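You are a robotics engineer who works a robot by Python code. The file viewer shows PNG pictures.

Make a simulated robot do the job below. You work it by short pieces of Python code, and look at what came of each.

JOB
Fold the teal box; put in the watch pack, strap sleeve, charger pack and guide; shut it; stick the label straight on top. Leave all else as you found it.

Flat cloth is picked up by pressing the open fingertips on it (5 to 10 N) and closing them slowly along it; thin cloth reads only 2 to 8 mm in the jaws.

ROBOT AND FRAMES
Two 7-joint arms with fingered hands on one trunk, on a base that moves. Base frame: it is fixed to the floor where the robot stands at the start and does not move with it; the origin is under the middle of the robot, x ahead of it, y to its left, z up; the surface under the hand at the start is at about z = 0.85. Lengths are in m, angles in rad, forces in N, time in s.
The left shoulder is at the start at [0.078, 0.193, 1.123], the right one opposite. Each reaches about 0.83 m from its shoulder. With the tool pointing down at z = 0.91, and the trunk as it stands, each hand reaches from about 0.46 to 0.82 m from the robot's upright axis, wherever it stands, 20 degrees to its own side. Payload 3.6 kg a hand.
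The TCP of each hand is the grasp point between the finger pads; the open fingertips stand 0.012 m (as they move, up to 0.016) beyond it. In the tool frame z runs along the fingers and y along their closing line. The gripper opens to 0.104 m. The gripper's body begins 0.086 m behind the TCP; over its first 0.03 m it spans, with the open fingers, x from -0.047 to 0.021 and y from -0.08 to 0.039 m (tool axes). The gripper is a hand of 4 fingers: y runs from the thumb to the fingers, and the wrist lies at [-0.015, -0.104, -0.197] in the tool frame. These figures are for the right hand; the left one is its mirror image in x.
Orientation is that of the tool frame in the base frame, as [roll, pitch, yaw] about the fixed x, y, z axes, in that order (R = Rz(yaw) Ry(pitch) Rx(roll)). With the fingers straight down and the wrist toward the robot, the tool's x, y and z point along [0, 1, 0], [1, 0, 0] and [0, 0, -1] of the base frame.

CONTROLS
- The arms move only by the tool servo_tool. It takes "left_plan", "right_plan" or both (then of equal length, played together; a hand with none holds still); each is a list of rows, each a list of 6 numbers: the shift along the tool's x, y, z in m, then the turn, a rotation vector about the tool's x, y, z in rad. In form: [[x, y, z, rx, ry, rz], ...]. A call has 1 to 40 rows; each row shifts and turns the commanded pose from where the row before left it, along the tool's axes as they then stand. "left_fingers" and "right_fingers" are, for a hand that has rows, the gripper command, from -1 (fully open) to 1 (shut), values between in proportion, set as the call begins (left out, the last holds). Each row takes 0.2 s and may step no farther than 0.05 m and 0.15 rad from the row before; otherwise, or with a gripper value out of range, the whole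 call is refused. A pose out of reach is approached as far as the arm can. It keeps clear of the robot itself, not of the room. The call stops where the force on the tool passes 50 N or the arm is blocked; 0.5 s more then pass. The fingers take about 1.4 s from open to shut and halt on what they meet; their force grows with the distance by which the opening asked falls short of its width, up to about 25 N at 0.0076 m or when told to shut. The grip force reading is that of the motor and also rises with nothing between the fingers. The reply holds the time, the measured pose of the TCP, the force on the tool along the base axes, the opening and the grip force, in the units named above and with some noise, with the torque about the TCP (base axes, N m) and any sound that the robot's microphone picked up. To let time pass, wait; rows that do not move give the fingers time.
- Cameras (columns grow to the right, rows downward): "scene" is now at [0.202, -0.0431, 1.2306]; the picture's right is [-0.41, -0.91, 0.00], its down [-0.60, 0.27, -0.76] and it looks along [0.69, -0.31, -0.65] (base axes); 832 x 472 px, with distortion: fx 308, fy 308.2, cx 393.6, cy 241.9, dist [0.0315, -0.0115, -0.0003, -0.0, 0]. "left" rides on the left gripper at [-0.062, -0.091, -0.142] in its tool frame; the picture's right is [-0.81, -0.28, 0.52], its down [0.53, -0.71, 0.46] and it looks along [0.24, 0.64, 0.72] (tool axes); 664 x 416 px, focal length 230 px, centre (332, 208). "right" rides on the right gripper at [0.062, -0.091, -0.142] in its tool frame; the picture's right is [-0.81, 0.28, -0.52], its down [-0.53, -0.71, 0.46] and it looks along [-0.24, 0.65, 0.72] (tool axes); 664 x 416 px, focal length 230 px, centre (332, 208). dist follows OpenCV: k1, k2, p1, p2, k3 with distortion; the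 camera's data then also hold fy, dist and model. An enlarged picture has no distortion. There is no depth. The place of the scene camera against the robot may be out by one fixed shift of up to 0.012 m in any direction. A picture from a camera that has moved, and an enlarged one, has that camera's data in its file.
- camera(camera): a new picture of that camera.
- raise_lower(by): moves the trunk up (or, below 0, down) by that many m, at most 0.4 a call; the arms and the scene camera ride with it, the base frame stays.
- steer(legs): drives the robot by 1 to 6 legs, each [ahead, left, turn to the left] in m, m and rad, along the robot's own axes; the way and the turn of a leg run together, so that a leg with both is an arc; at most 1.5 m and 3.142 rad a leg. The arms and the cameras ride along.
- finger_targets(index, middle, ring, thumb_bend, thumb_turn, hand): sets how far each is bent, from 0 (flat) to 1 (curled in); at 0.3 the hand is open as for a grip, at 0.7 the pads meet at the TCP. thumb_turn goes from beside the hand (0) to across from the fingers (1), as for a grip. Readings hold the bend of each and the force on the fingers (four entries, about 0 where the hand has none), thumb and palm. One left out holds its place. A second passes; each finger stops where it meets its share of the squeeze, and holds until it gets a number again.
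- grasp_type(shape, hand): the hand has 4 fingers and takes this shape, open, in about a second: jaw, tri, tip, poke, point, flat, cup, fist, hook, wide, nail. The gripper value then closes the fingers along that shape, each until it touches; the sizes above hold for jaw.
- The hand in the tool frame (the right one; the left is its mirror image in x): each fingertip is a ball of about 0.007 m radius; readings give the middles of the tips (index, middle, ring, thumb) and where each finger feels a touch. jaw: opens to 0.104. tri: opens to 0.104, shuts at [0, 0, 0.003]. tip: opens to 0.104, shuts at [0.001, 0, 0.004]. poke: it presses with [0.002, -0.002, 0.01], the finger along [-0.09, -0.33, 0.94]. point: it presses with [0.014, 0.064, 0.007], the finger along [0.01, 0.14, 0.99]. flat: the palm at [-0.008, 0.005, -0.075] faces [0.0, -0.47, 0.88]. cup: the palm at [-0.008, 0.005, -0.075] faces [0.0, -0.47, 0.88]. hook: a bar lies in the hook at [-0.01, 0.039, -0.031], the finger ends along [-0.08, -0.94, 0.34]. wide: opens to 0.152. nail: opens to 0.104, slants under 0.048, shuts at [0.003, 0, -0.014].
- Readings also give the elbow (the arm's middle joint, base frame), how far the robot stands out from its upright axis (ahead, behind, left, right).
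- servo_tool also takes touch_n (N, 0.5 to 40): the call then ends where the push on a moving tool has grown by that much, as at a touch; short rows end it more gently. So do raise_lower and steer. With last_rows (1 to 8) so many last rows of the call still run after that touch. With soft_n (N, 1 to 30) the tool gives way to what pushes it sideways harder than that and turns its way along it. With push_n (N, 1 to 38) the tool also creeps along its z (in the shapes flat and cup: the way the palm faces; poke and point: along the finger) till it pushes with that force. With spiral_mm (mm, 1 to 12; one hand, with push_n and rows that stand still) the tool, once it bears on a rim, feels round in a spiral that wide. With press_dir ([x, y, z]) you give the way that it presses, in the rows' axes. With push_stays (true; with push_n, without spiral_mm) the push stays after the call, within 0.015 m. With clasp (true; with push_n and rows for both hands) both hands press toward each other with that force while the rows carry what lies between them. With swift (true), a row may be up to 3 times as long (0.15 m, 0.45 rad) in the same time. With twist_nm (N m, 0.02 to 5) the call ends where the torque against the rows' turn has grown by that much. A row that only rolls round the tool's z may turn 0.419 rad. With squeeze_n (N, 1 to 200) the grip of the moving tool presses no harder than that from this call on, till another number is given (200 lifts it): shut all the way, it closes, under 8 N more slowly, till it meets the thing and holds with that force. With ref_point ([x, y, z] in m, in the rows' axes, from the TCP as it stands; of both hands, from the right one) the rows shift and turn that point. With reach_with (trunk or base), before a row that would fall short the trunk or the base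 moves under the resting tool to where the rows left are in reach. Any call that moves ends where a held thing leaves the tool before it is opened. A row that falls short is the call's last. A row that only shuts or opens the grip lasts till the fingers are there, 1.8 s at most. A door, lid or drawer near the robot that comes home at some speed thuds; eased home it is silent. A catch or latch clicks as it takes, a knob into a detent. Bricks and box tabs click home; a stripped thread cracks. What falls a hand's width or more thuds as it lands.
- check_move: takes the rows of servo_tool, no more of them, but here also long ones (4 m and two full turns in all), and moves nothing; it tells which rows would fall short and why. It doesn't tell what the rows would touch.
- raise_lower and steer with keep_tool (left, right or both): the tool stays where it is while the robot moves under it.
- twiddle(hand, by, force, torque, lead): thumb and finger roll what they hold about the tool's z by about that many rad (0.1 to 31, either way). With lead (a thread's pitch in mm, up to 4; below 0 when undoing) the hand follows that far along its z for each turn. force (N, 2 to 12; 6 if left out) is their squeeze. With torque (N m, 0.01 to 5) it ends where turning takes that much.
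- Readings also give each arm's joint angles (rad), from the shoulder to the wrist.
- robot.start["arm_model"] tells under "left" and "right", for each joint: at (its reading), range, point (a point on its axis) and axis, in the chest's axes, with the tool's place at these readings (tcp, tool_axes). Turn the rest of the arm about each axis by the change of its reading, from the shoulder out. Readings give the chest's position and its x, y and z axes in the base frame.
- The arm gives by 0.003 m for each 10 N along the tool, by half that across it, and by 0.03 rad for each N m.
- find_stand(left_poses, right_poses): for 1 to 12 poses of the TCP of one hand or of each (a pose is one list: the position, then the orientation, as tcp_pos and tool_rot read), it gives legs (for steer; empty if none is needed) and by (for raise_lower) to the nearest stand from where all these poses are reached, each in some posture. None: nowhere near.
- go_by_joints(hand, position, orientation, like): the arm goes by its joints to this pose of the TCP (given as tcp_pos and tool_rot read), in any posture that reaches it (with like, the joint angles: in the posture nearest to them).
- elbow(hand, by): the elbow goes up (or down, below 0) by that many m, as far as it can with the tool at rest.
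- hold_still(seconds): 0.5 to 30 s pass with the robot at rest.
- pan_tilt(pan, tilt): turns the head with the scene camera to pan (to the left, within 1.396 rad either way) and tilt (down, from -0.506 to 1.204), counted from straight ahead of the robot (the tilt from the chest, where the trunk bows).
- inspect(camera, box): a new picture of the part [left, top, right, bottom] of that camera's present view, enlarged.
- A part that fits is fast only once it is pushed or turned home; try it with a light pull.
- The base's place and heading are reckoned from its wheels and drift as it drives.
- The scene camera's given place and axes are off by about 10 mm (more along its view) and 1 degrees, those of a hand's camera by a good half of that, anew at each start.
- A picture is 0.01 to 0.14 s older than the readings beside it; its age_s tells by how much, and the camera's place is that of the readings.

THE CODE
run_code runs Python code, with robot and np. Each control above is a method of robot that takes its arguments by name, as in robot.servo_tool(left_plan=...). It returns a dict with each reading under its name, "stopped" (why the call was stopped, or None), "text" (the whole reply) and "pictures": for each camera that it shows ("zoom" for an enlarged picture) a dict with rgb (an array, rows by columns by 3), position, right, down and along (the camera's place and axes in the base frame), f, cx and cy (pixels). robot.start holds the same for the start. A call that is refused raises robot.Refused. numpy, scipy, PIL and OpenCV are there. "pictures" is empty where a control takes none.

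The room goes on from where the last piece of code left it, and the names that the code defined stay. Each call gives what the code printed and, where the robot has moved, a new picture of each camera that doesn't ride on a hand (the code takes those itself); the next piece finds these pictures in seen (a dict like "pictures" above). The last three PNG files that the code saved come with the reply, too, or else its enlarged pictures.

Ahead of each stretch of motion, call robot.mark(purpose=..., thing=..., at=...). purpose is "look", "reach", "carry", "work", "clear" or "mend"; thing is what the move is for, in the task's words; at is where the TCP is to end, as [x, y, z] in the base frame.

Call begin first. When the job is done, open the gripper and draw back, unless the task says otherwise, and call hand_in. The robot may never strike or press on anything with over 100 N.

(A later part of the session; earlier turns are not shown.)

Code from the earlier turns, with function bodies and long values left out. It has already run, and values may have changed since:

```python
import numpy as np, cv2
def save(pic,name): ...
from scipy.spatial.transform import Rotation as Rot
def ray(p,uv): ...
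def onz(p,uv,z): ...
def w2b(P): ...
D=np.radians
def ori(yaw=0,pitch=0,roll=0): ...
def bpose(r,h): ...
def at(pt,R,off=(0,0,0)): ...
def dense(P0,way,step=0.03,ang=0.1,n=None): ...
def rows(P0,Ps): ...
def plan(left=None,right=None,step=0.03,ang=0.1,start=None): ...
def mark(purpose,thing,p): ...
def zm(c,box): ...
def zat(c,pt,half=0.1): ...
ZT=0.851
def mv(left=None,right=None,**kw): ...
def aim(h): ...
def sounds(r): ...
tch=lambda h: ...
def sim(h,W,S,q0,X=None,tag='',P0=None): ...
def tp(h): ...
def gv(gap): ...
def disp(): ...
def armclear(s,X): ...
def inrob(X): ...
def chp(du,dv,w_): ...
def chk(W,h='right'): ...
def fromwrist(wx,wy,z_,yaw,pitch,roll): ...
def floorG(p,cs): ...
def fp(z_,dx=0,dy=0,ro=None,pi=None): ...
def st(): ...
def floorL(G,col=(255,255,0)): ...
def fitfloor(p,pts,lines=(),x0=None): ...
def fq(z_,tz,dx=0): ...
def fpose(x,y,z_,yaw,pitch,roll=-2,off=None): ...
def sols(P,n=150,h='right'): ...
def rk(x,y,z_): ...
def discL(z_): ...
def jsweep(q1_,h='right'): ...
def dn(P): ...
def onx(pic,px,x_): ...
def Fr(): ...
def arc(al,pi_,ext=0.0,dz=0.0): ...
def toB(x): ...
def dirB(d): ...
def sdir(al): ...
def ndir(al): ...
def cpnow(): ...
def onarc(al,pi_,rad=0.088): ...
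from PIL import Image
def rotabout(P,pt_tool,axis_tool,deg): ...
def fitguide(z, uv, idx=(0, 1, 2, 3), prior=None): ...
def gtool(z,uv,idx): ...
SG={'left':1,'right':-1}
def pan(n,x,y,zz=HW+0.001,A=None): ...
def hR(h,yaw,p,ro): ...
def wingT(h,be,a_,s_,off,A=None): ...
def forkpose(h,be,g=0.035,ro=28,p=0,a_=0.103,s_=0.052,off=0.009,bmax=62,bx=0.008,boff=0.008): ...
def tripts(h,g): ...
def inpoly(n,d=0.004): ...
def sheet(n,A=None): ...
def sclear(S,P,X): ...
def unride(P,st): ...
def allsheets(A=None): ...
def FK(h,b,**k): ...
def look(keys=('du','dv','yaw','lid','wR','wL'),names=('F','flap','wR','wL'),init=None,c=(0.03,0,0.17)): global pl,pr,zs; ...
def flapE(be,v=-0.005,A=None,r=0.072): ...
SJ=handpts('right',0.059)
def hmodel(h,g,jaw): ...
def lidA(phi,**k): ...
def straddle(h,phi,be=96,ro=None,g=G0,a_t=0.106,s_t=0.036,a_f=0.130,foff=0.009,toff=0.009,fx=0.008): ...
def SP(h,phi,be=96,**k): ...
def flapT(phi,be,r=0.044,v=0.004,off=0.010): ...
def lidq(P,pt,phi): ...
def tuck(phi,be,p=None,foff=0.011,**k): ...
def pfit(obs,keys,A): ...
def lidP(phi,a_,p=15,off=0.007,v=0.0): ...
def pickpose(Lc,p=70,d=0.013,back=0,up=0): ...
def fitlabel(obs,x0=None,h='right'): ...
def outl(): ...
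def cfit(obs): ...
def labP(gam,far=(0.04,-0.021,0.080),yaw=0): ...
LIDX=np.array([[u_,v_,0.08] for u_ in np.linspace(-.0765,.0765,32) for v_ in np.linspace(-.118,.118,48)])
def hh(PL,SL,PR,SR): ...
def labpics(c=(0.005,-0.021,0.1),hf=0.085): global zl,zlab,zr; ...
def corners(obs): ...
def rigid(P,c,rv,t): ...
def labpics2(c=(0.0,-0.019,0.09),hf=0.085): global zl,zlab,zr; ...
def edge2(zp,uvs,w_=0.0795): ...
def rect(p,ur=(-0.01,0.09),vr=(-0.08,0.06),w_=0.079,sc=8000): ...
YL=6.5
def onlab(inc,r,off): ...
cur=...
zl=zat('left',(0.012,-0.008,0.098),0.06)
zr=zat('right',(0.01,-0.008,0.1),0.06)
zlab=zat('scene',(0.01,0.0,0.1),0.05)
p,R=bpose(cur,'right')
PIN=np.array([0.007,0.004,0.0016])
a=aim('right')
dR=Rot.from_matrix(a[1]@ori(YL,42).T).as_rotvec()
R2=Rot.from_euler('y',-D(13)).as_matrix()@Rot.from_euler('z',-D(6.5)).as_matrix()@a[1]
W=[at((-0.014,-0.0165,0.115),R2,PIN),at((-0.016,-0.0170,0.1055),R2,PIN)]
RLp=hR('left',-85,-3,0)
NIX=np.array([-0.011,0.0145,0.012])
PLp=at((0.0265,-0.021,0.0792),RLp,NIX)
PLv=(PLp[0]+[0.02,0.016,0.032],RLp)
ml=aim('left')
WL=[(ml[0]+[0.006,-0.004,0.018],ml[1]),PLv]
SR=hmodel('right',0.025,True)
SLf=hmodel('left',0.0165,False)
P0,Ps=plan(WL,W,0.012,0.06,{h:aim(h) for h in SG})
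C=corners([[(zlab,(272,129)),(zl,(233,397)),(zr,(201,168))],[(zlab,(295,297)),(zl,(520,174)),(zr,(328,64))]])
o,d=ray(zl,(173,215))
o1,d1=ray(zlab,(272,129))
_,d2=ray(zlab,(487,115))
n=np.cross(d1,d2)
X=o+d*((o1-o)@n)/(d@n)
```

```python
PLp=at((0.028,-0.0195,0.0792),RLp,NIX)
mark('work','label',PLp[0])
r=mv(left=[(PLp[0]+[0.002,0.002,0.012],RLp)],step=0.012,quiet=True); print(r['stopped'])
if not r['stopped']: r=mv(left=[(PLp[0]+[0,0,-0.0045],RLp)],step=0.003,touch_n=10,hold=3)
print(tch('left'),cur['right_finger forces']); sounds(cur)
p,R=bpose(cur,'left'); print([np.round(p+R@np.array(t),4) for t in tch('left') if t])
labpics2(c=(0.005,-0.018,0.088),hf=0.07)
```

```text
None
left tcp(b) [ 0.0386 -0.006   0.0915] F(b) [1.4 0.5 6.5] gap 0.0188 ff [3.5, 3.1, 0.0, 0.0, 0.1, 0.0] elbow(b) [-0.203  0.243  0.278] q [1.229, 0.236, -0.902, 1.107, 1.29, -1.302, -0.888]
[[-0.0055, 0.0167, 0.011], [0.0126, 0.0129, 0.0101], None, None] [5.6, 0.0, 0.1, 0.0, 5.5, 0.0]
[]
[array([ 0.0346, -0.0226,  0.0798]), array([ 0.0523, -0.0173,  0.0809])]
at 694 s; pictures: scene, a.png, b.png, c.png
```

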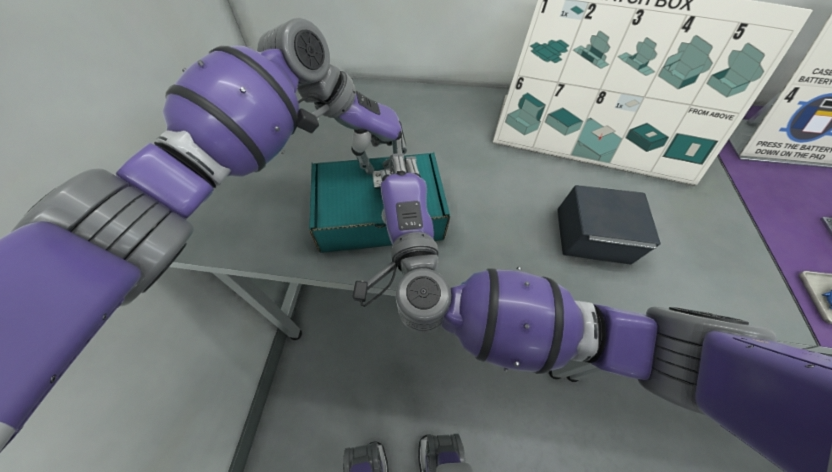

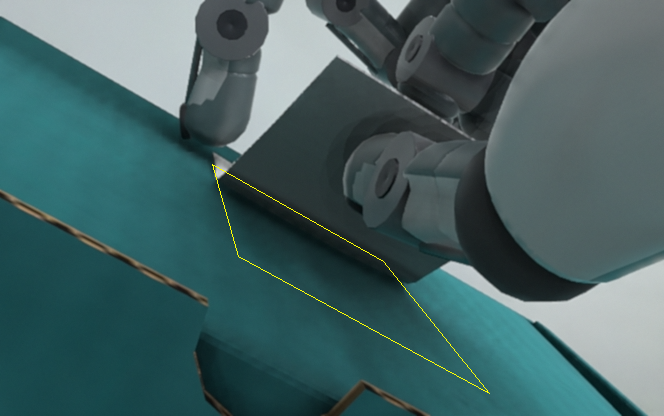

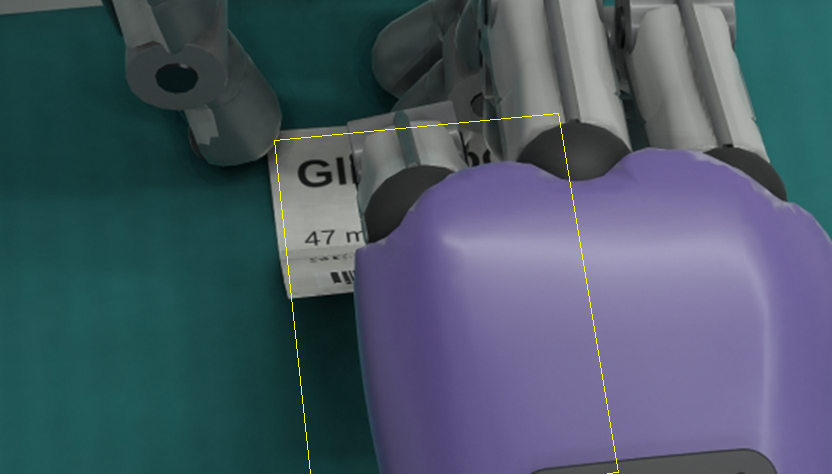

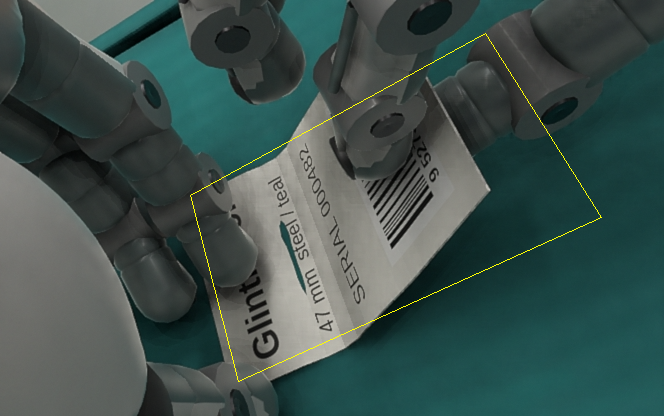

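```python
al=aim('left'); P=rigid(al,np.array([0.0346,-0.0226,0.076]),(0,-5,0),[0,0,-0.0008])
mark('work','label',P[0])
r=mv(left=[P],step=0.002,ang=0.04,hold=1); print(tch('left'))
if not r['stopped']:
    mark('clear','label',aim('right')[0]+[-0.03,0,0.012])
    cur=robot.finger_targets(index=0.56,thumb_bend=0.71,hand='right'); print(cur['stopped'],cur['right_fingertips'],cur['right_finger forces'],cur['left_finger forces'])
labpics2(c=(0.0,-0.018,0.088),hf=0.07)
```

```text
left tcp(b) [ 0.0378 -0.0055  0.091 ] F(b) [0.6 0.7 7.5] gap 0.0184 ff [8.7, 0.0, 0.0, 0.0, 0.0, 0.0] elbow(b) [-0.208  0.256  0.266] q [1.19, 0.278, -0.906, 1.22, 1.243, -1.25, -0.86]
[[-0.0125, 0.0148, 0.0112], None, None, None]
None [[0.0069, 0.019, 0.002], [-0.0116, 0.0247, 0.0028], [-0.027, 0.0262, 0.0003], [0.0072, -0.0112, 0.0036]] [0.0, 0.0, 0.0, 0.0, 0.6, 0.1] [9.9, 0.1, 0.0, 0.1, 0.0, 0.1]
at 696 s; pictures: scene, a.png, b.png, c.png
```

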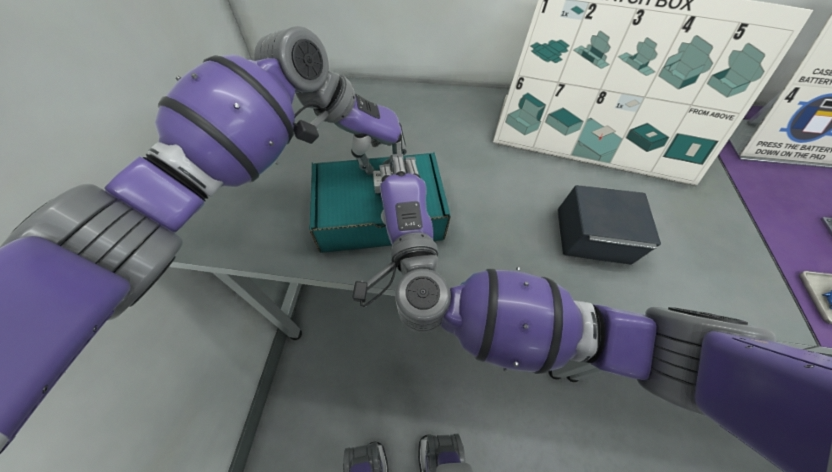

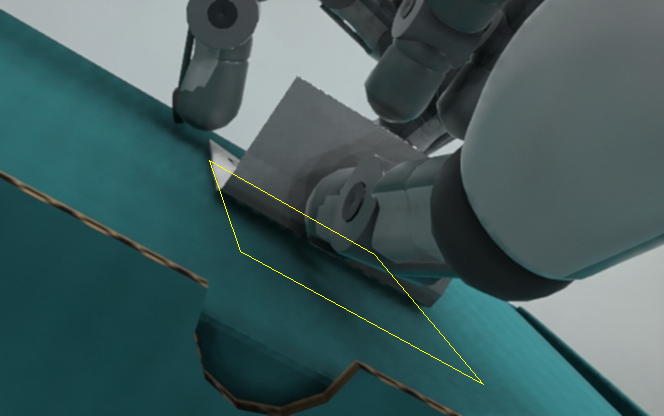

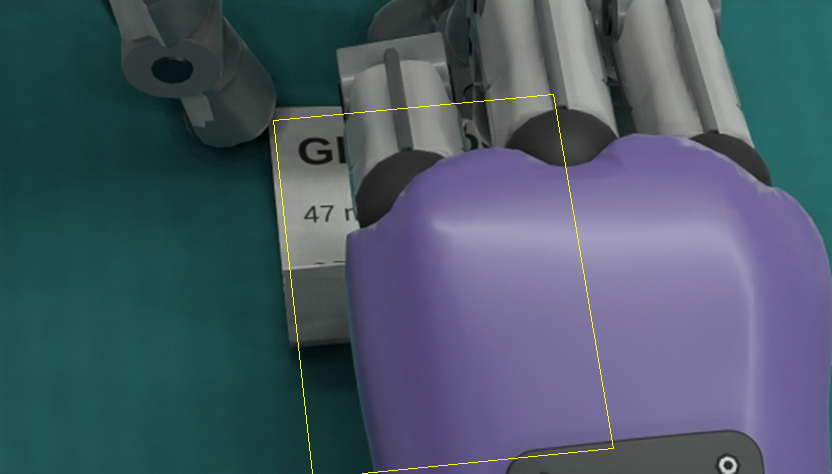

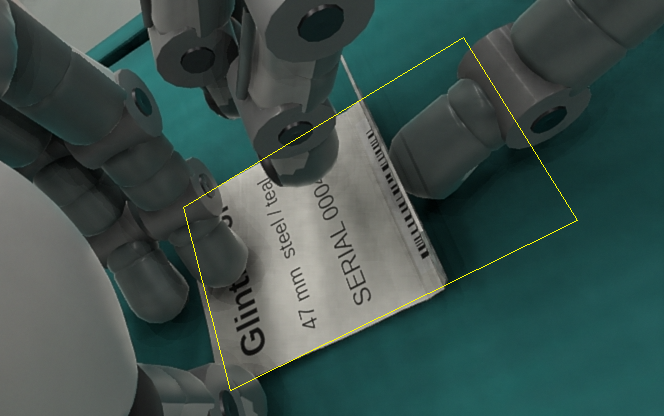

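```python
a=aim('right'); W=[(a[0]+[-0.008,0,0.002],a[1]),(a[0]+[-0.028,0,0.004],a[1])]
mark('clear','label',W[-1][0])
r=mv(right=W,step=0.004); print(tch('right'),cur['left_finger forces']); sounds(cur)
labpics2(c=(0.0,-0.018,0.085),hf=0.07)
```

```text
right tcp(b) [-0.0465 -0.0239  0.1054] F(b) [0.  0.1 0.3] gap 0.0091 ff [0.0, 0.0, 0.0, 0.0, 0.0, 0.1] elbow(b) [-0.36  -0.311  0.163] q [0.62, 0.487, -1.312, 1.927, -1.127, -1.293, 1.6]
None [9.1, 0.0, 0.0, 0.0, 0.1, 0.0]
[]
at 699 s; pictures: scene, a.png, b.png, c.png
```

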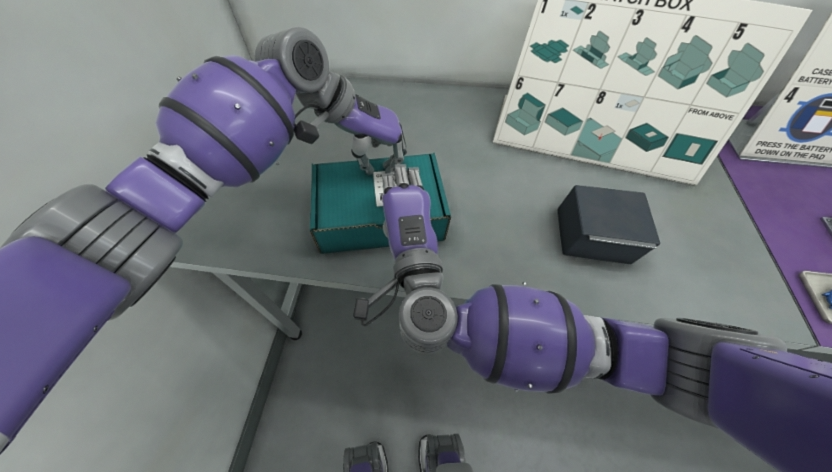

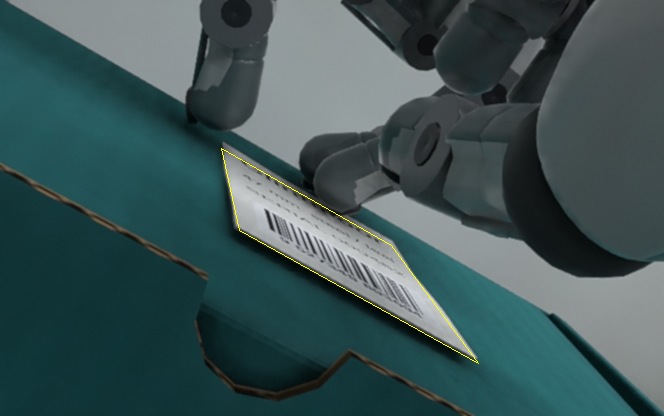

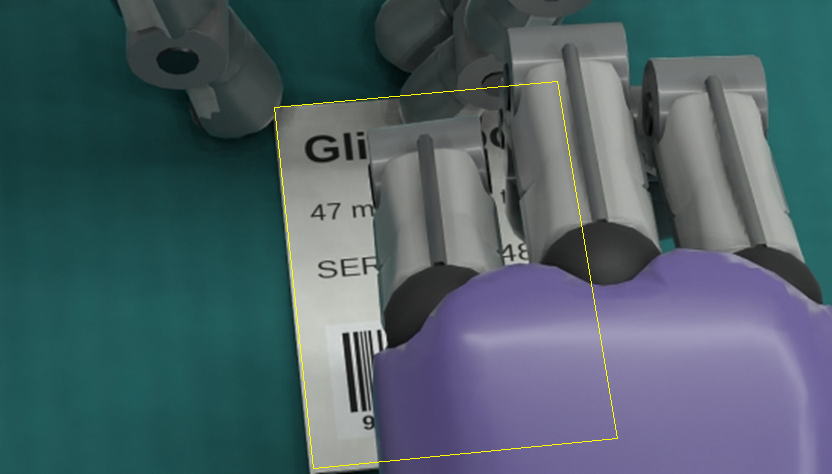

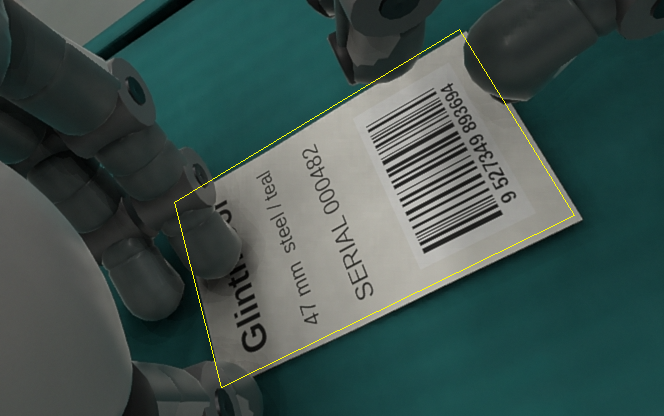

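```python
RD=ori(0,-4,6.5); NM=np.array([-0.0104,0.031,0.0118]); VL=-0.0205
def lidw(u): return 0.0795-0.022*(0.04-u)
def dab(u,dz): return at((u,VL,lidw(u)+dz),RD,NM)
a=aim('right'); W=[(a[0]+[-0.006,0.004,0.012],ori(0,38,2)),(dab(-0.027,0.016)[0]+[-0.002,0,0],ori(0,10,5)),dab(-0.027,0.005)]
SR=hmodel('right',0.032,True); pl_=bpose(cur,'left')
print([(hh(pl_,SLf,P,SR),sclear(SR,P,LIDX)[0]) for P in dense(a,W,0.01,0.1)]); s=sim('right',W+[dab(0.027,0)],cur,np.array(cur['right_joint angles']),P0=a); print(chk(W+[dab(0.027,0)]))
```

```text
[(np.float64(0.038), np.float64(-0.0041)), (np.float64(0.038), np.float64(0.0018)), (np.float64(0.038), np.float64(0.0077)), (np.float64(0.035), np.float64(0.0086)), (np.float64(0.032), np.float64(0.0101)), (np.float64(0.03), np.float64(0.0118)), (np.float64(0.026), np.float64(0.0136)), (np.float64(0.023), np.float64(0.0156)), (np.float64(0.019), np.float64(0.0138)), (np.float64(0.017), np.float64(0.0073)), (np.float64(0.015), np.float64(0.0009))]
 err 0.0 elbow tv [-0.456 -0.387] minw 0.167 wrist tv max -0.135 q4 [1.77 2.16] q6 [-1.63 -1.31] clear [0.284 0.207 0.096] 
   qend [ 0.93  0.31 -0.86  1.77  0.34 -1.52  0.94] elbow [-0.204 -0.387  0.208]
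every row is in reach
at 699 s; pictures: scene
```

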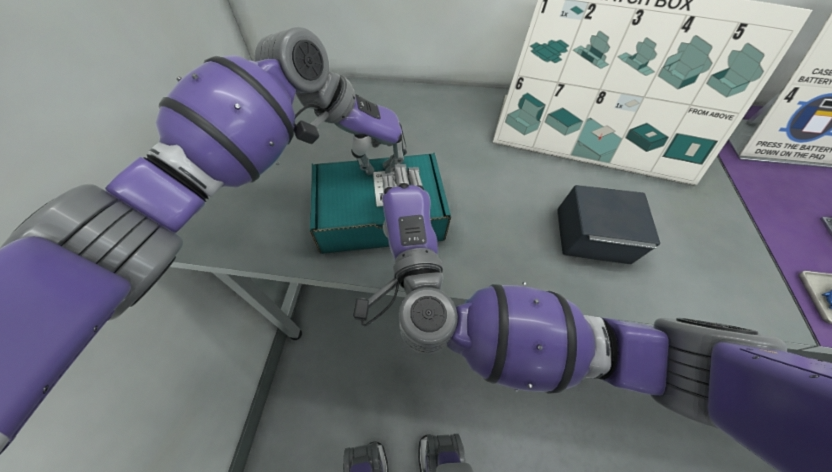

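```python
mark('work','label',dab(-0.027,0)[0])
r=mv(right=W[:1],step=0.015,ang=0.15,quiet=True); print(r['stopped'])
if not r['stopped']: r=mv(right=W[1:],step=0.015,ang=0.13,right_fingers=gv(0.05),squeeze_n=25,quiet=True); print(r['stopped'],cur['right_fingertips'])
if not r['stopped']: r=mv(right=[dab(-0.027,-0.007)],step=0.003,touch_n=15,hold=2)
def contacts(h):
    p,R=bpose(cur,h); print(cur[h+'_finger forces'],[None if t is None else np.round(p+R@np.array(t),4).tolist() for t in (tch(h) or [])])
contacts('right'); contacts('left'); sounds(cur)
labpics2(c=(0.0,-0.018,0.085),hf=0.07)
```

```text
None
None [[0.0064, 0.032, 0.004], [-0.01, 0.0316, 0.0029], [-0.0264, 0.0327, -0.0002], [-0.0004, -0.0332, 0.0033]]
right tcp(b) [-0.0556 -0.012   0.0908] F(b) [0.9 0.1 9.4] gap 0.0503 ff [0.0, 9.6, 0.0, 0.1, 0.1, 0.0] elbow(b) [-0.29  -0.283  0.195] q [0.841, 0.374, -0.918, 1.977, 0.278, -1.59, 1.035]
[0.0, 9.6, 0.0, 0.1, 0.1, 0.0] [None, [-0.0269, -0.0253, 0.0761], None, None]
[10.8, 0.1, 0.0, 0.0, 0.1, 0.0] [[0.0258, -0.0234, 0.0796], None, None, None]
[]
at 703 s; pictures: scene, a.png, b.png, c.png
```

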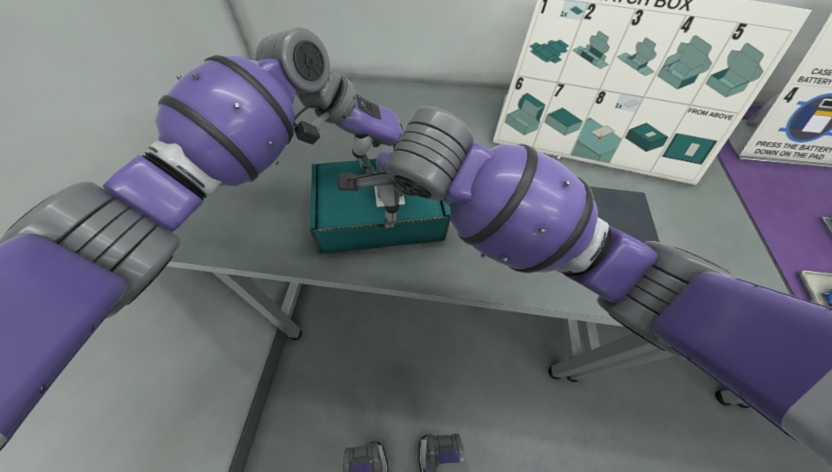

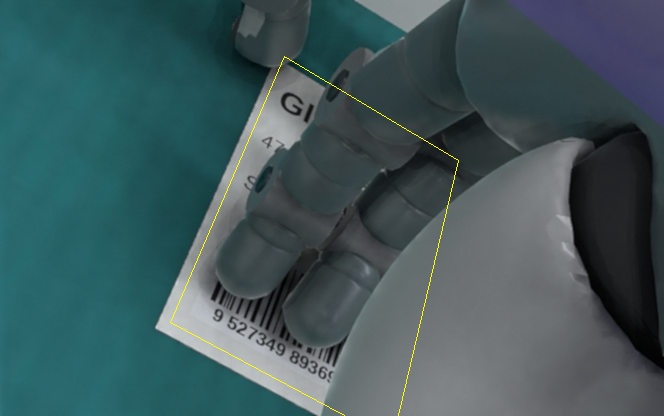

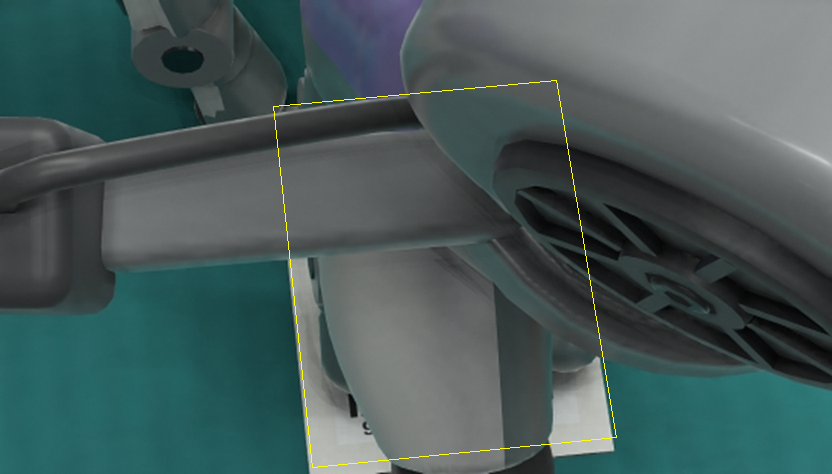

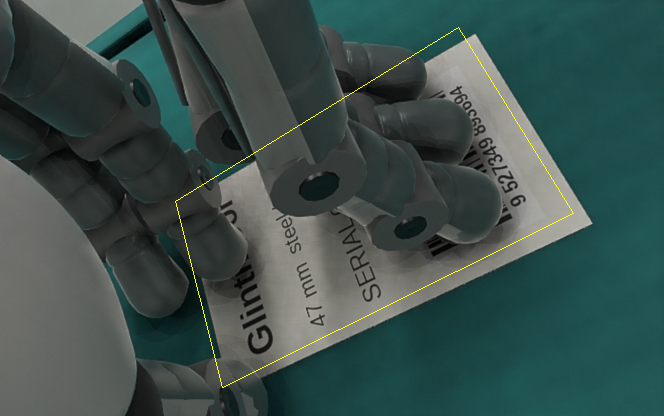

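```python
a=aim('right'); c=a[0]+a[1]@NM; print(c)
def rock(c,roll,dz=0): return at(c+[0,0,dz],ori(0,-4,roll),NM)
r=mv(right=[rock(c,-2,0.0012)],step=0.01,ang=0.08,hold=2,quiet=True); print(r['stopped']); contacts('right')
if not r['stopped']:
    r=mv(right=[rock(c,6.5),rock(c,16,0.0012)],step=0.01,ang=0.09,hold=2,quiet=True); print(r['stopped']); contacts('right')
contacts('left'); labpics2(c=(0.0,-0.018,0.085),hf=0.07)
```

```text
[-0.0268 -0.0201  0.0718]
None
[4.6, 5.8, 0.0, 0.0, 0.0, 0.0] [[-0.0212, 0.0005, 0.078], [-0.0254, -0.0168, 0.0784], None, None]
None
[0.0, 4.5, 6.5, 0.0, 0.1, 0.0] [None, [-0.0252, -0.025, 0.0774], [-0.0254, -0.0409, 0.0764], None]
[9.4, 0.0, 0.0, 0.0, 0.1, 0.0] [[0.0254, -0.0236, 0.0789], None, None, None]
at 706 s; pictures: scene, a.png, b.png, c.png
```

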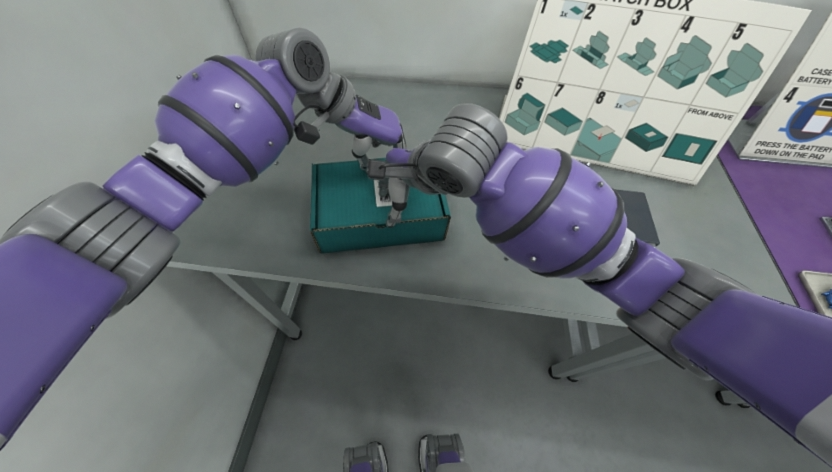

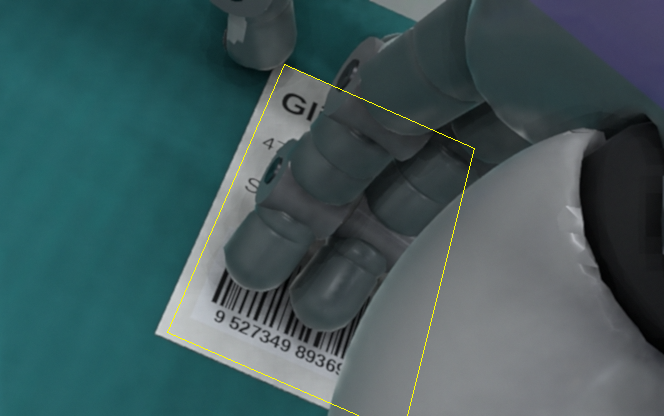

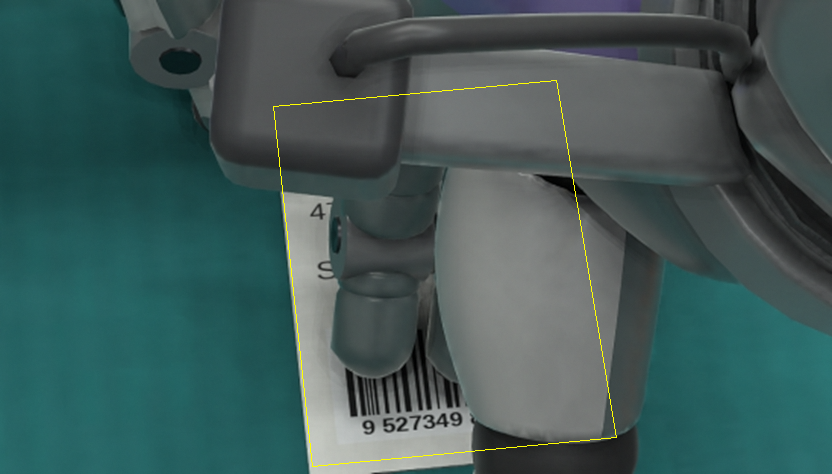

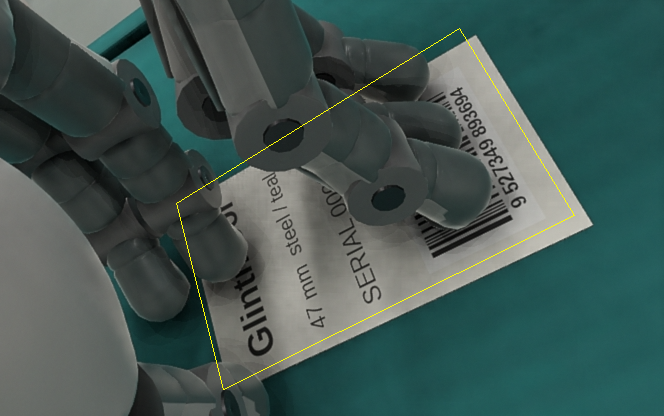

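```python
al=aim('left'); WL=[(al[0]+[0.002,0.004,0.022],al[1]),(np.array([0.02,0.08,0.15]),hR('left',-70,5,8)),(np.array([-0.06,0.17,0.17]),hR('left',-40,15,10))]
s=sim('left',WL,cur,np.array(cur['left_joint angles']),P0=al)
mark('clear','label',WL[-1][0])
r=mv(left=WL,step=0.03,ang=0.12,quiet=True); print(r['stopped'],tp('left'))
def row(u,r0,r1,uprev):
    c=np.array([u,VL,lidw(u)-0.0052]); cp_=np.array([uprev,VL,lidw(uprev)+0.005])
    mark('work','label',rock(c,r0)[0])
    r=mv(right=[rock(cp_,r0),rock(c,r0,0.010)],step=0.014,quiet=True)
    if r['stopped']: print(r['stopped']); return False
    r=mv(right=[rock(c,r0)],step=0.004,hold=2,touch_n=16,quiet=True); print(r['stopped']); contacts('right')
    if r['stopped']: return False
    r=mv(right=[rock(c,7,-0.001),rock(c,r1)],step=0.01,ang=0.09,hold=2,quiet=True); print(r['stopped']); contacts('right'); return not r['stopped']
ok=(not r['stopped']) and row(-0.002,16,-2,-0.027)
labpics2(c=(0.0,-0.018,0.085),hf=0.07)
```

```text
err 0.0 elbow tv [0.139 0.278] minw 0.256 wrist tv max 0.158 q4 [1.25 2.25] q6 [-1.27 -0.71] clear [0.288 0.226 0.12 ] 
   qend [ 0.4   1.06 -0.36  2.25  0.87 -0.71  0.09] elbow [-0.534  0.278  0.276]
None (array([-0.1141,  0.084 ,  0.1707]), np.float64(-27.7), 'elbow', array([-0.528,  0.277,  0.276]))
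None
[0.0, 0.8, 11.6, 0.1, 0.0, 0.0] [None, [-0.0004, -0.0259, 0.0791], [0.0008, -0.0423, 0.0784], None]
None
[10.3, 0.2, 0.0, 0.0, 0.0, 0.0] [[0.002, -0.0014, 0.0779], None, None, None]
at 713 s; pictures: scene, a.png, b.png, c.png
```

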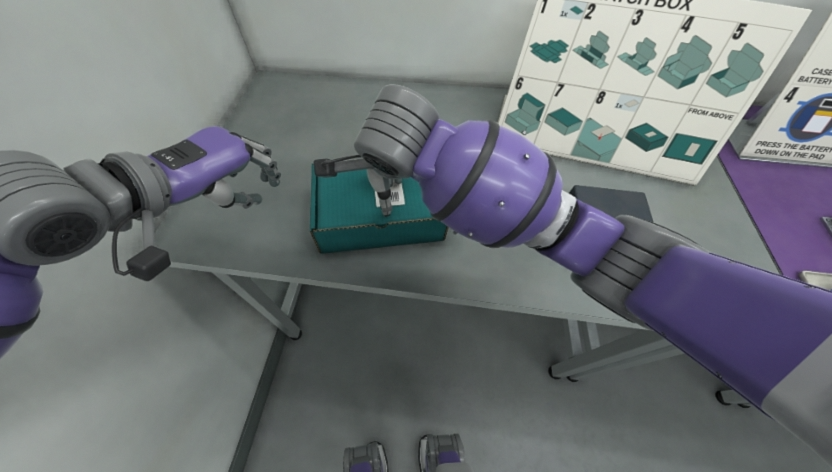

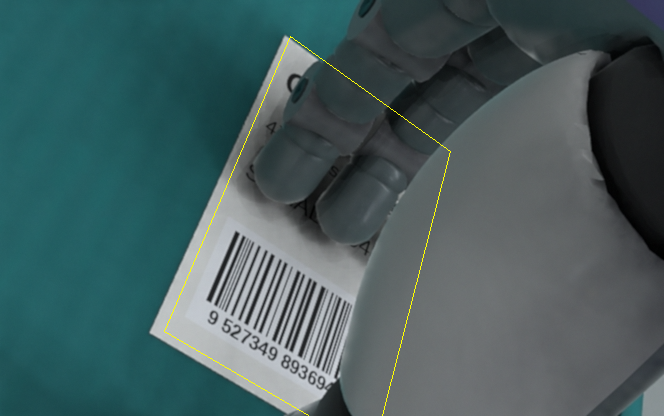

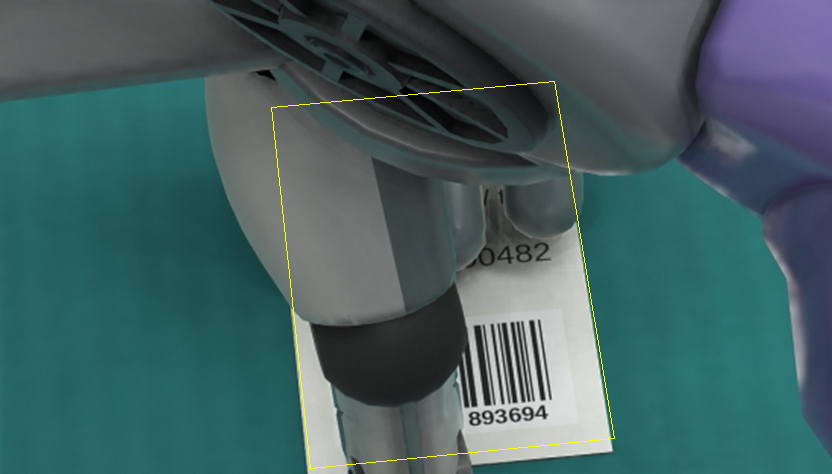

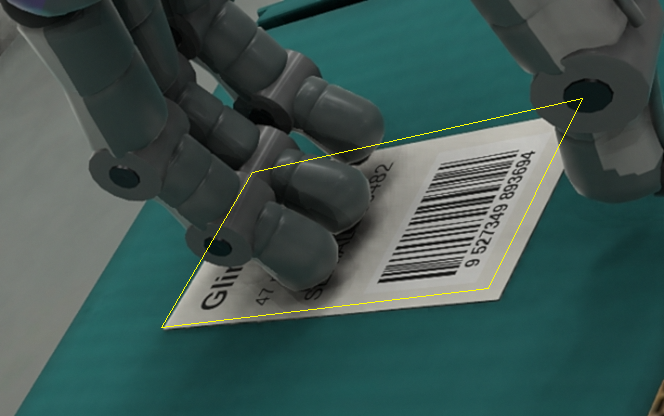

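```python
ok=row(0.024,-2,15,-0.002)
a=aim('right'); WR=[(bpose(cur,'right')[0]+[0,0,0.02],a[1]),(np.array([-0.05,-0.09,0.16]),ori(5,15,8)),(np.array([-0.11,-0.21,0.17]),ori(10,30,5))]
s=sim('right',WR,cur,np.array(cur['right_joint angles']),P0=a); print(chk(WR),armclear(s,np.vstack([disp(),LIDX])).min(),min(sclear(SJ,P,disp())[0] for P in WR))
```

```text
None
[10.6, 0.7, 0.1, 0.1, 0.0, 0.1] [[0.0284, -0.0006, 0.0793], [0.0267, -0.0168, 0.0791], None, None]
None
[0.1, 4.7, 6.5, 0.0, 0.0, 0.0] [None, [0.0251, -0.0262, 0.079], [0.0282, -0.0425, 0.0788], None]
 err 0.0002 elbow tv [-0.656 -0.405] minw 0.204 wrist tv max -0.163 q4 [1.84 2.51] q6 [-1.47 -0.79] clear [0.298 0.22  0.136] 
   qend [-0.01  1.31 -0.33  2.51 -0.18 -0.79  1.43] elbow [-0.346 -0.656  0.338]
every row is in reach 0.10843147743243065 0.117
at 717 s; pictures: scene
```

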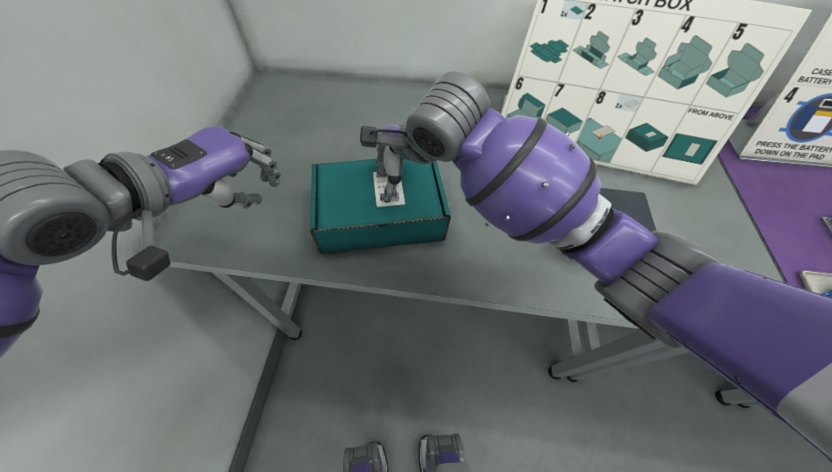

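```python
WR[2]=(np.array([-0.07,-0.22,0.185]),ori(8,28,5)); mark('clear','label',WR[-1][0])
r=mv(right=WR[:1],step=0.013,quiet=True); print(r['stopped'])
if not r['stopped']:
    al=aim('left'); r=mv(left=[(al[0]+[-0.01,0.01,0.02],al[1])],right=WR[1:],step=0.035,ang=0.12,left_fingers=-1,right_fingers=-1)
sounds(cur)
zs=zm('scene',[295,140,465,260]); save(zs,'a.png'); Image.fromarray(rect(zs,(-0.095,0.095),(-0.135,0.135),0.079,4400)).save('b.png')
zl=zat('left',(0,0,0.06),0.17); zr=zat('right',(0,0,0.06),0.17); Image.fromarray(np.hstack([np.asarray(zl['rgb']),np.asarray(zr['rgb'])]).astype(np.uint8)).save('c.png')
```

```text
None
left tcp(b) [-0.0702  0.1792  0.1919] F(b) [-0.  -0.3  0.3] gap 0.0974 ff [0.0, 0.0, 0.1, 0.1, 0.0, 0.0] elbow(b) [-0.423  0.472  0.297] q [0.374, 1.143, -0.298, 2.314, 0.909, -0.723, 0.14]
right tcp(b) [-0.0697 -0.2172  0.1824] F(b) [-0.1  0.2  0.2] gap 0.0982 ff [0.1, 0.0, 0.0, 0.0, 0.1, 0.1] elbow(b) [-0.447 -0.484  0.323] q [0.251, 1.251, -0.403, 2.428, 0.098, -0.829, 1.237]
[]
at 722 s; pictures: scene, a.png, b.png, c.png
```

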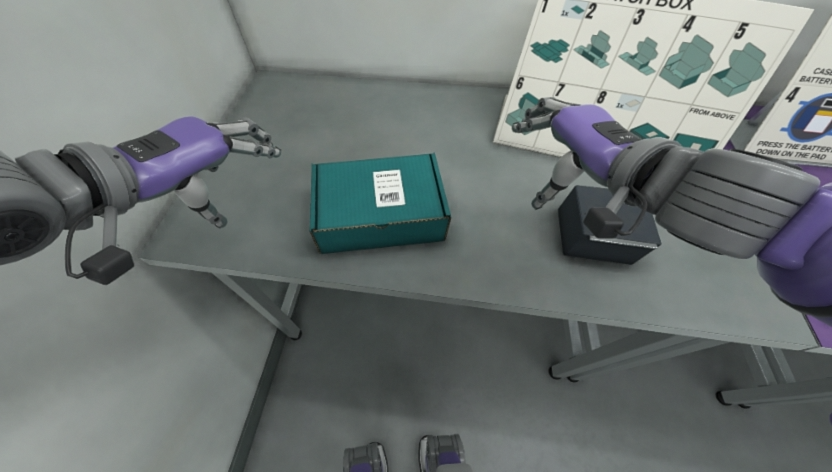

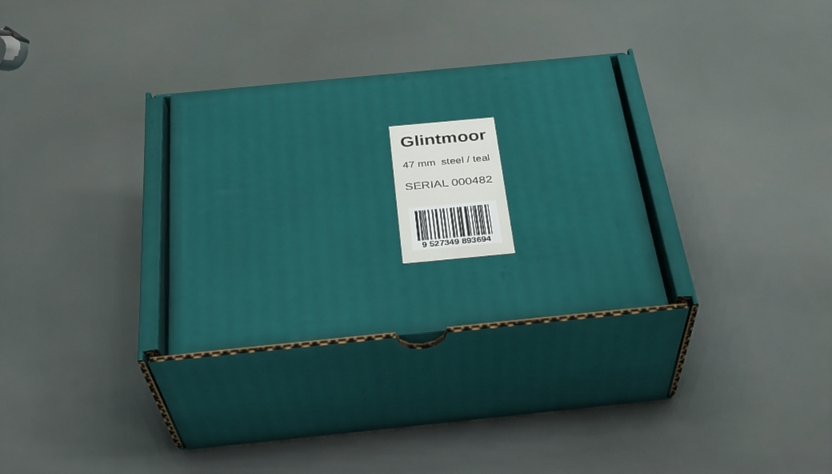

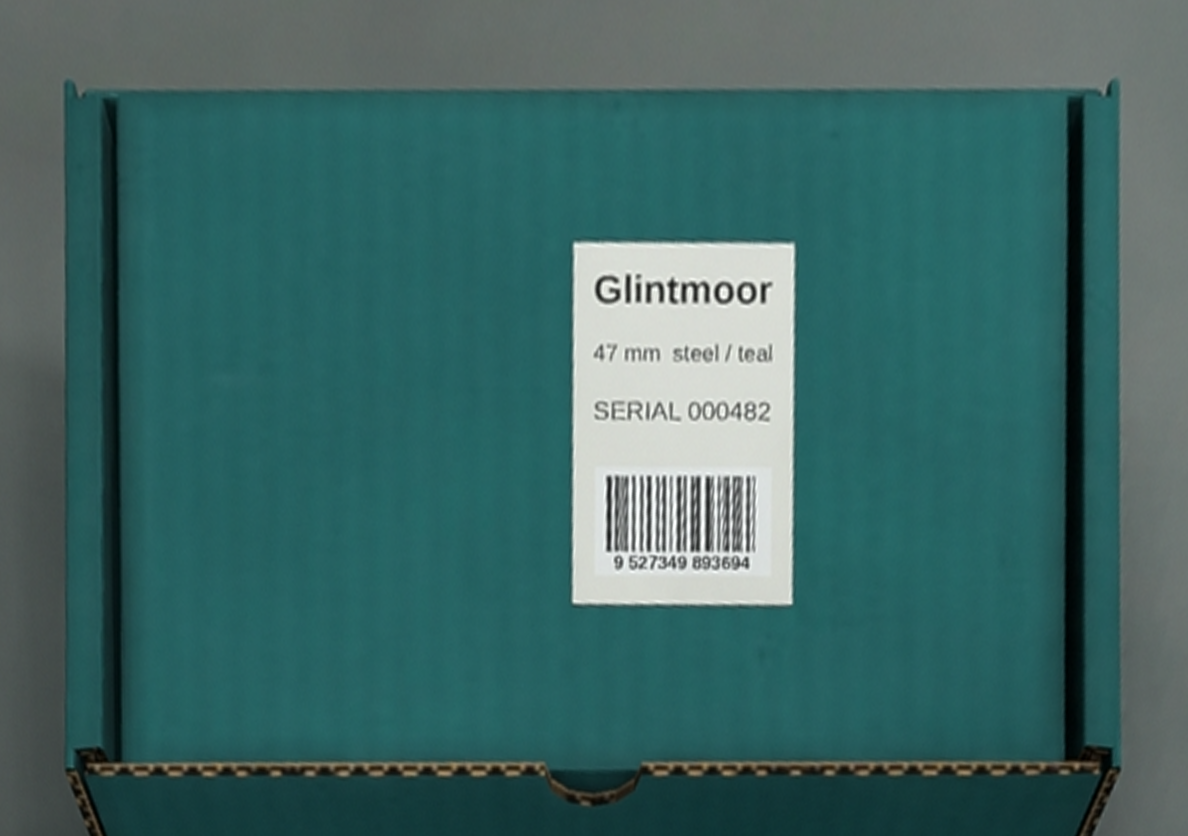

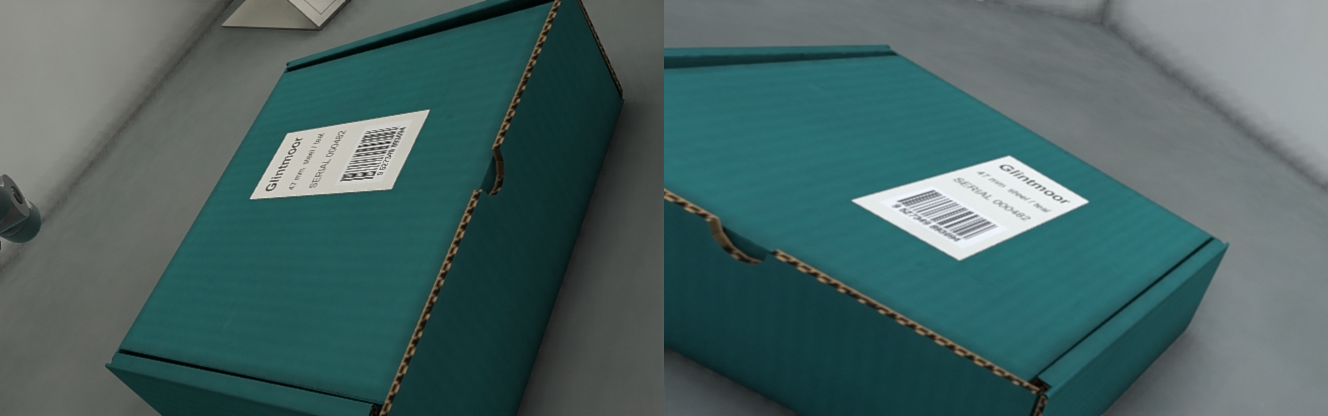

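Request:
hand_in()

```text
Handed in.
```

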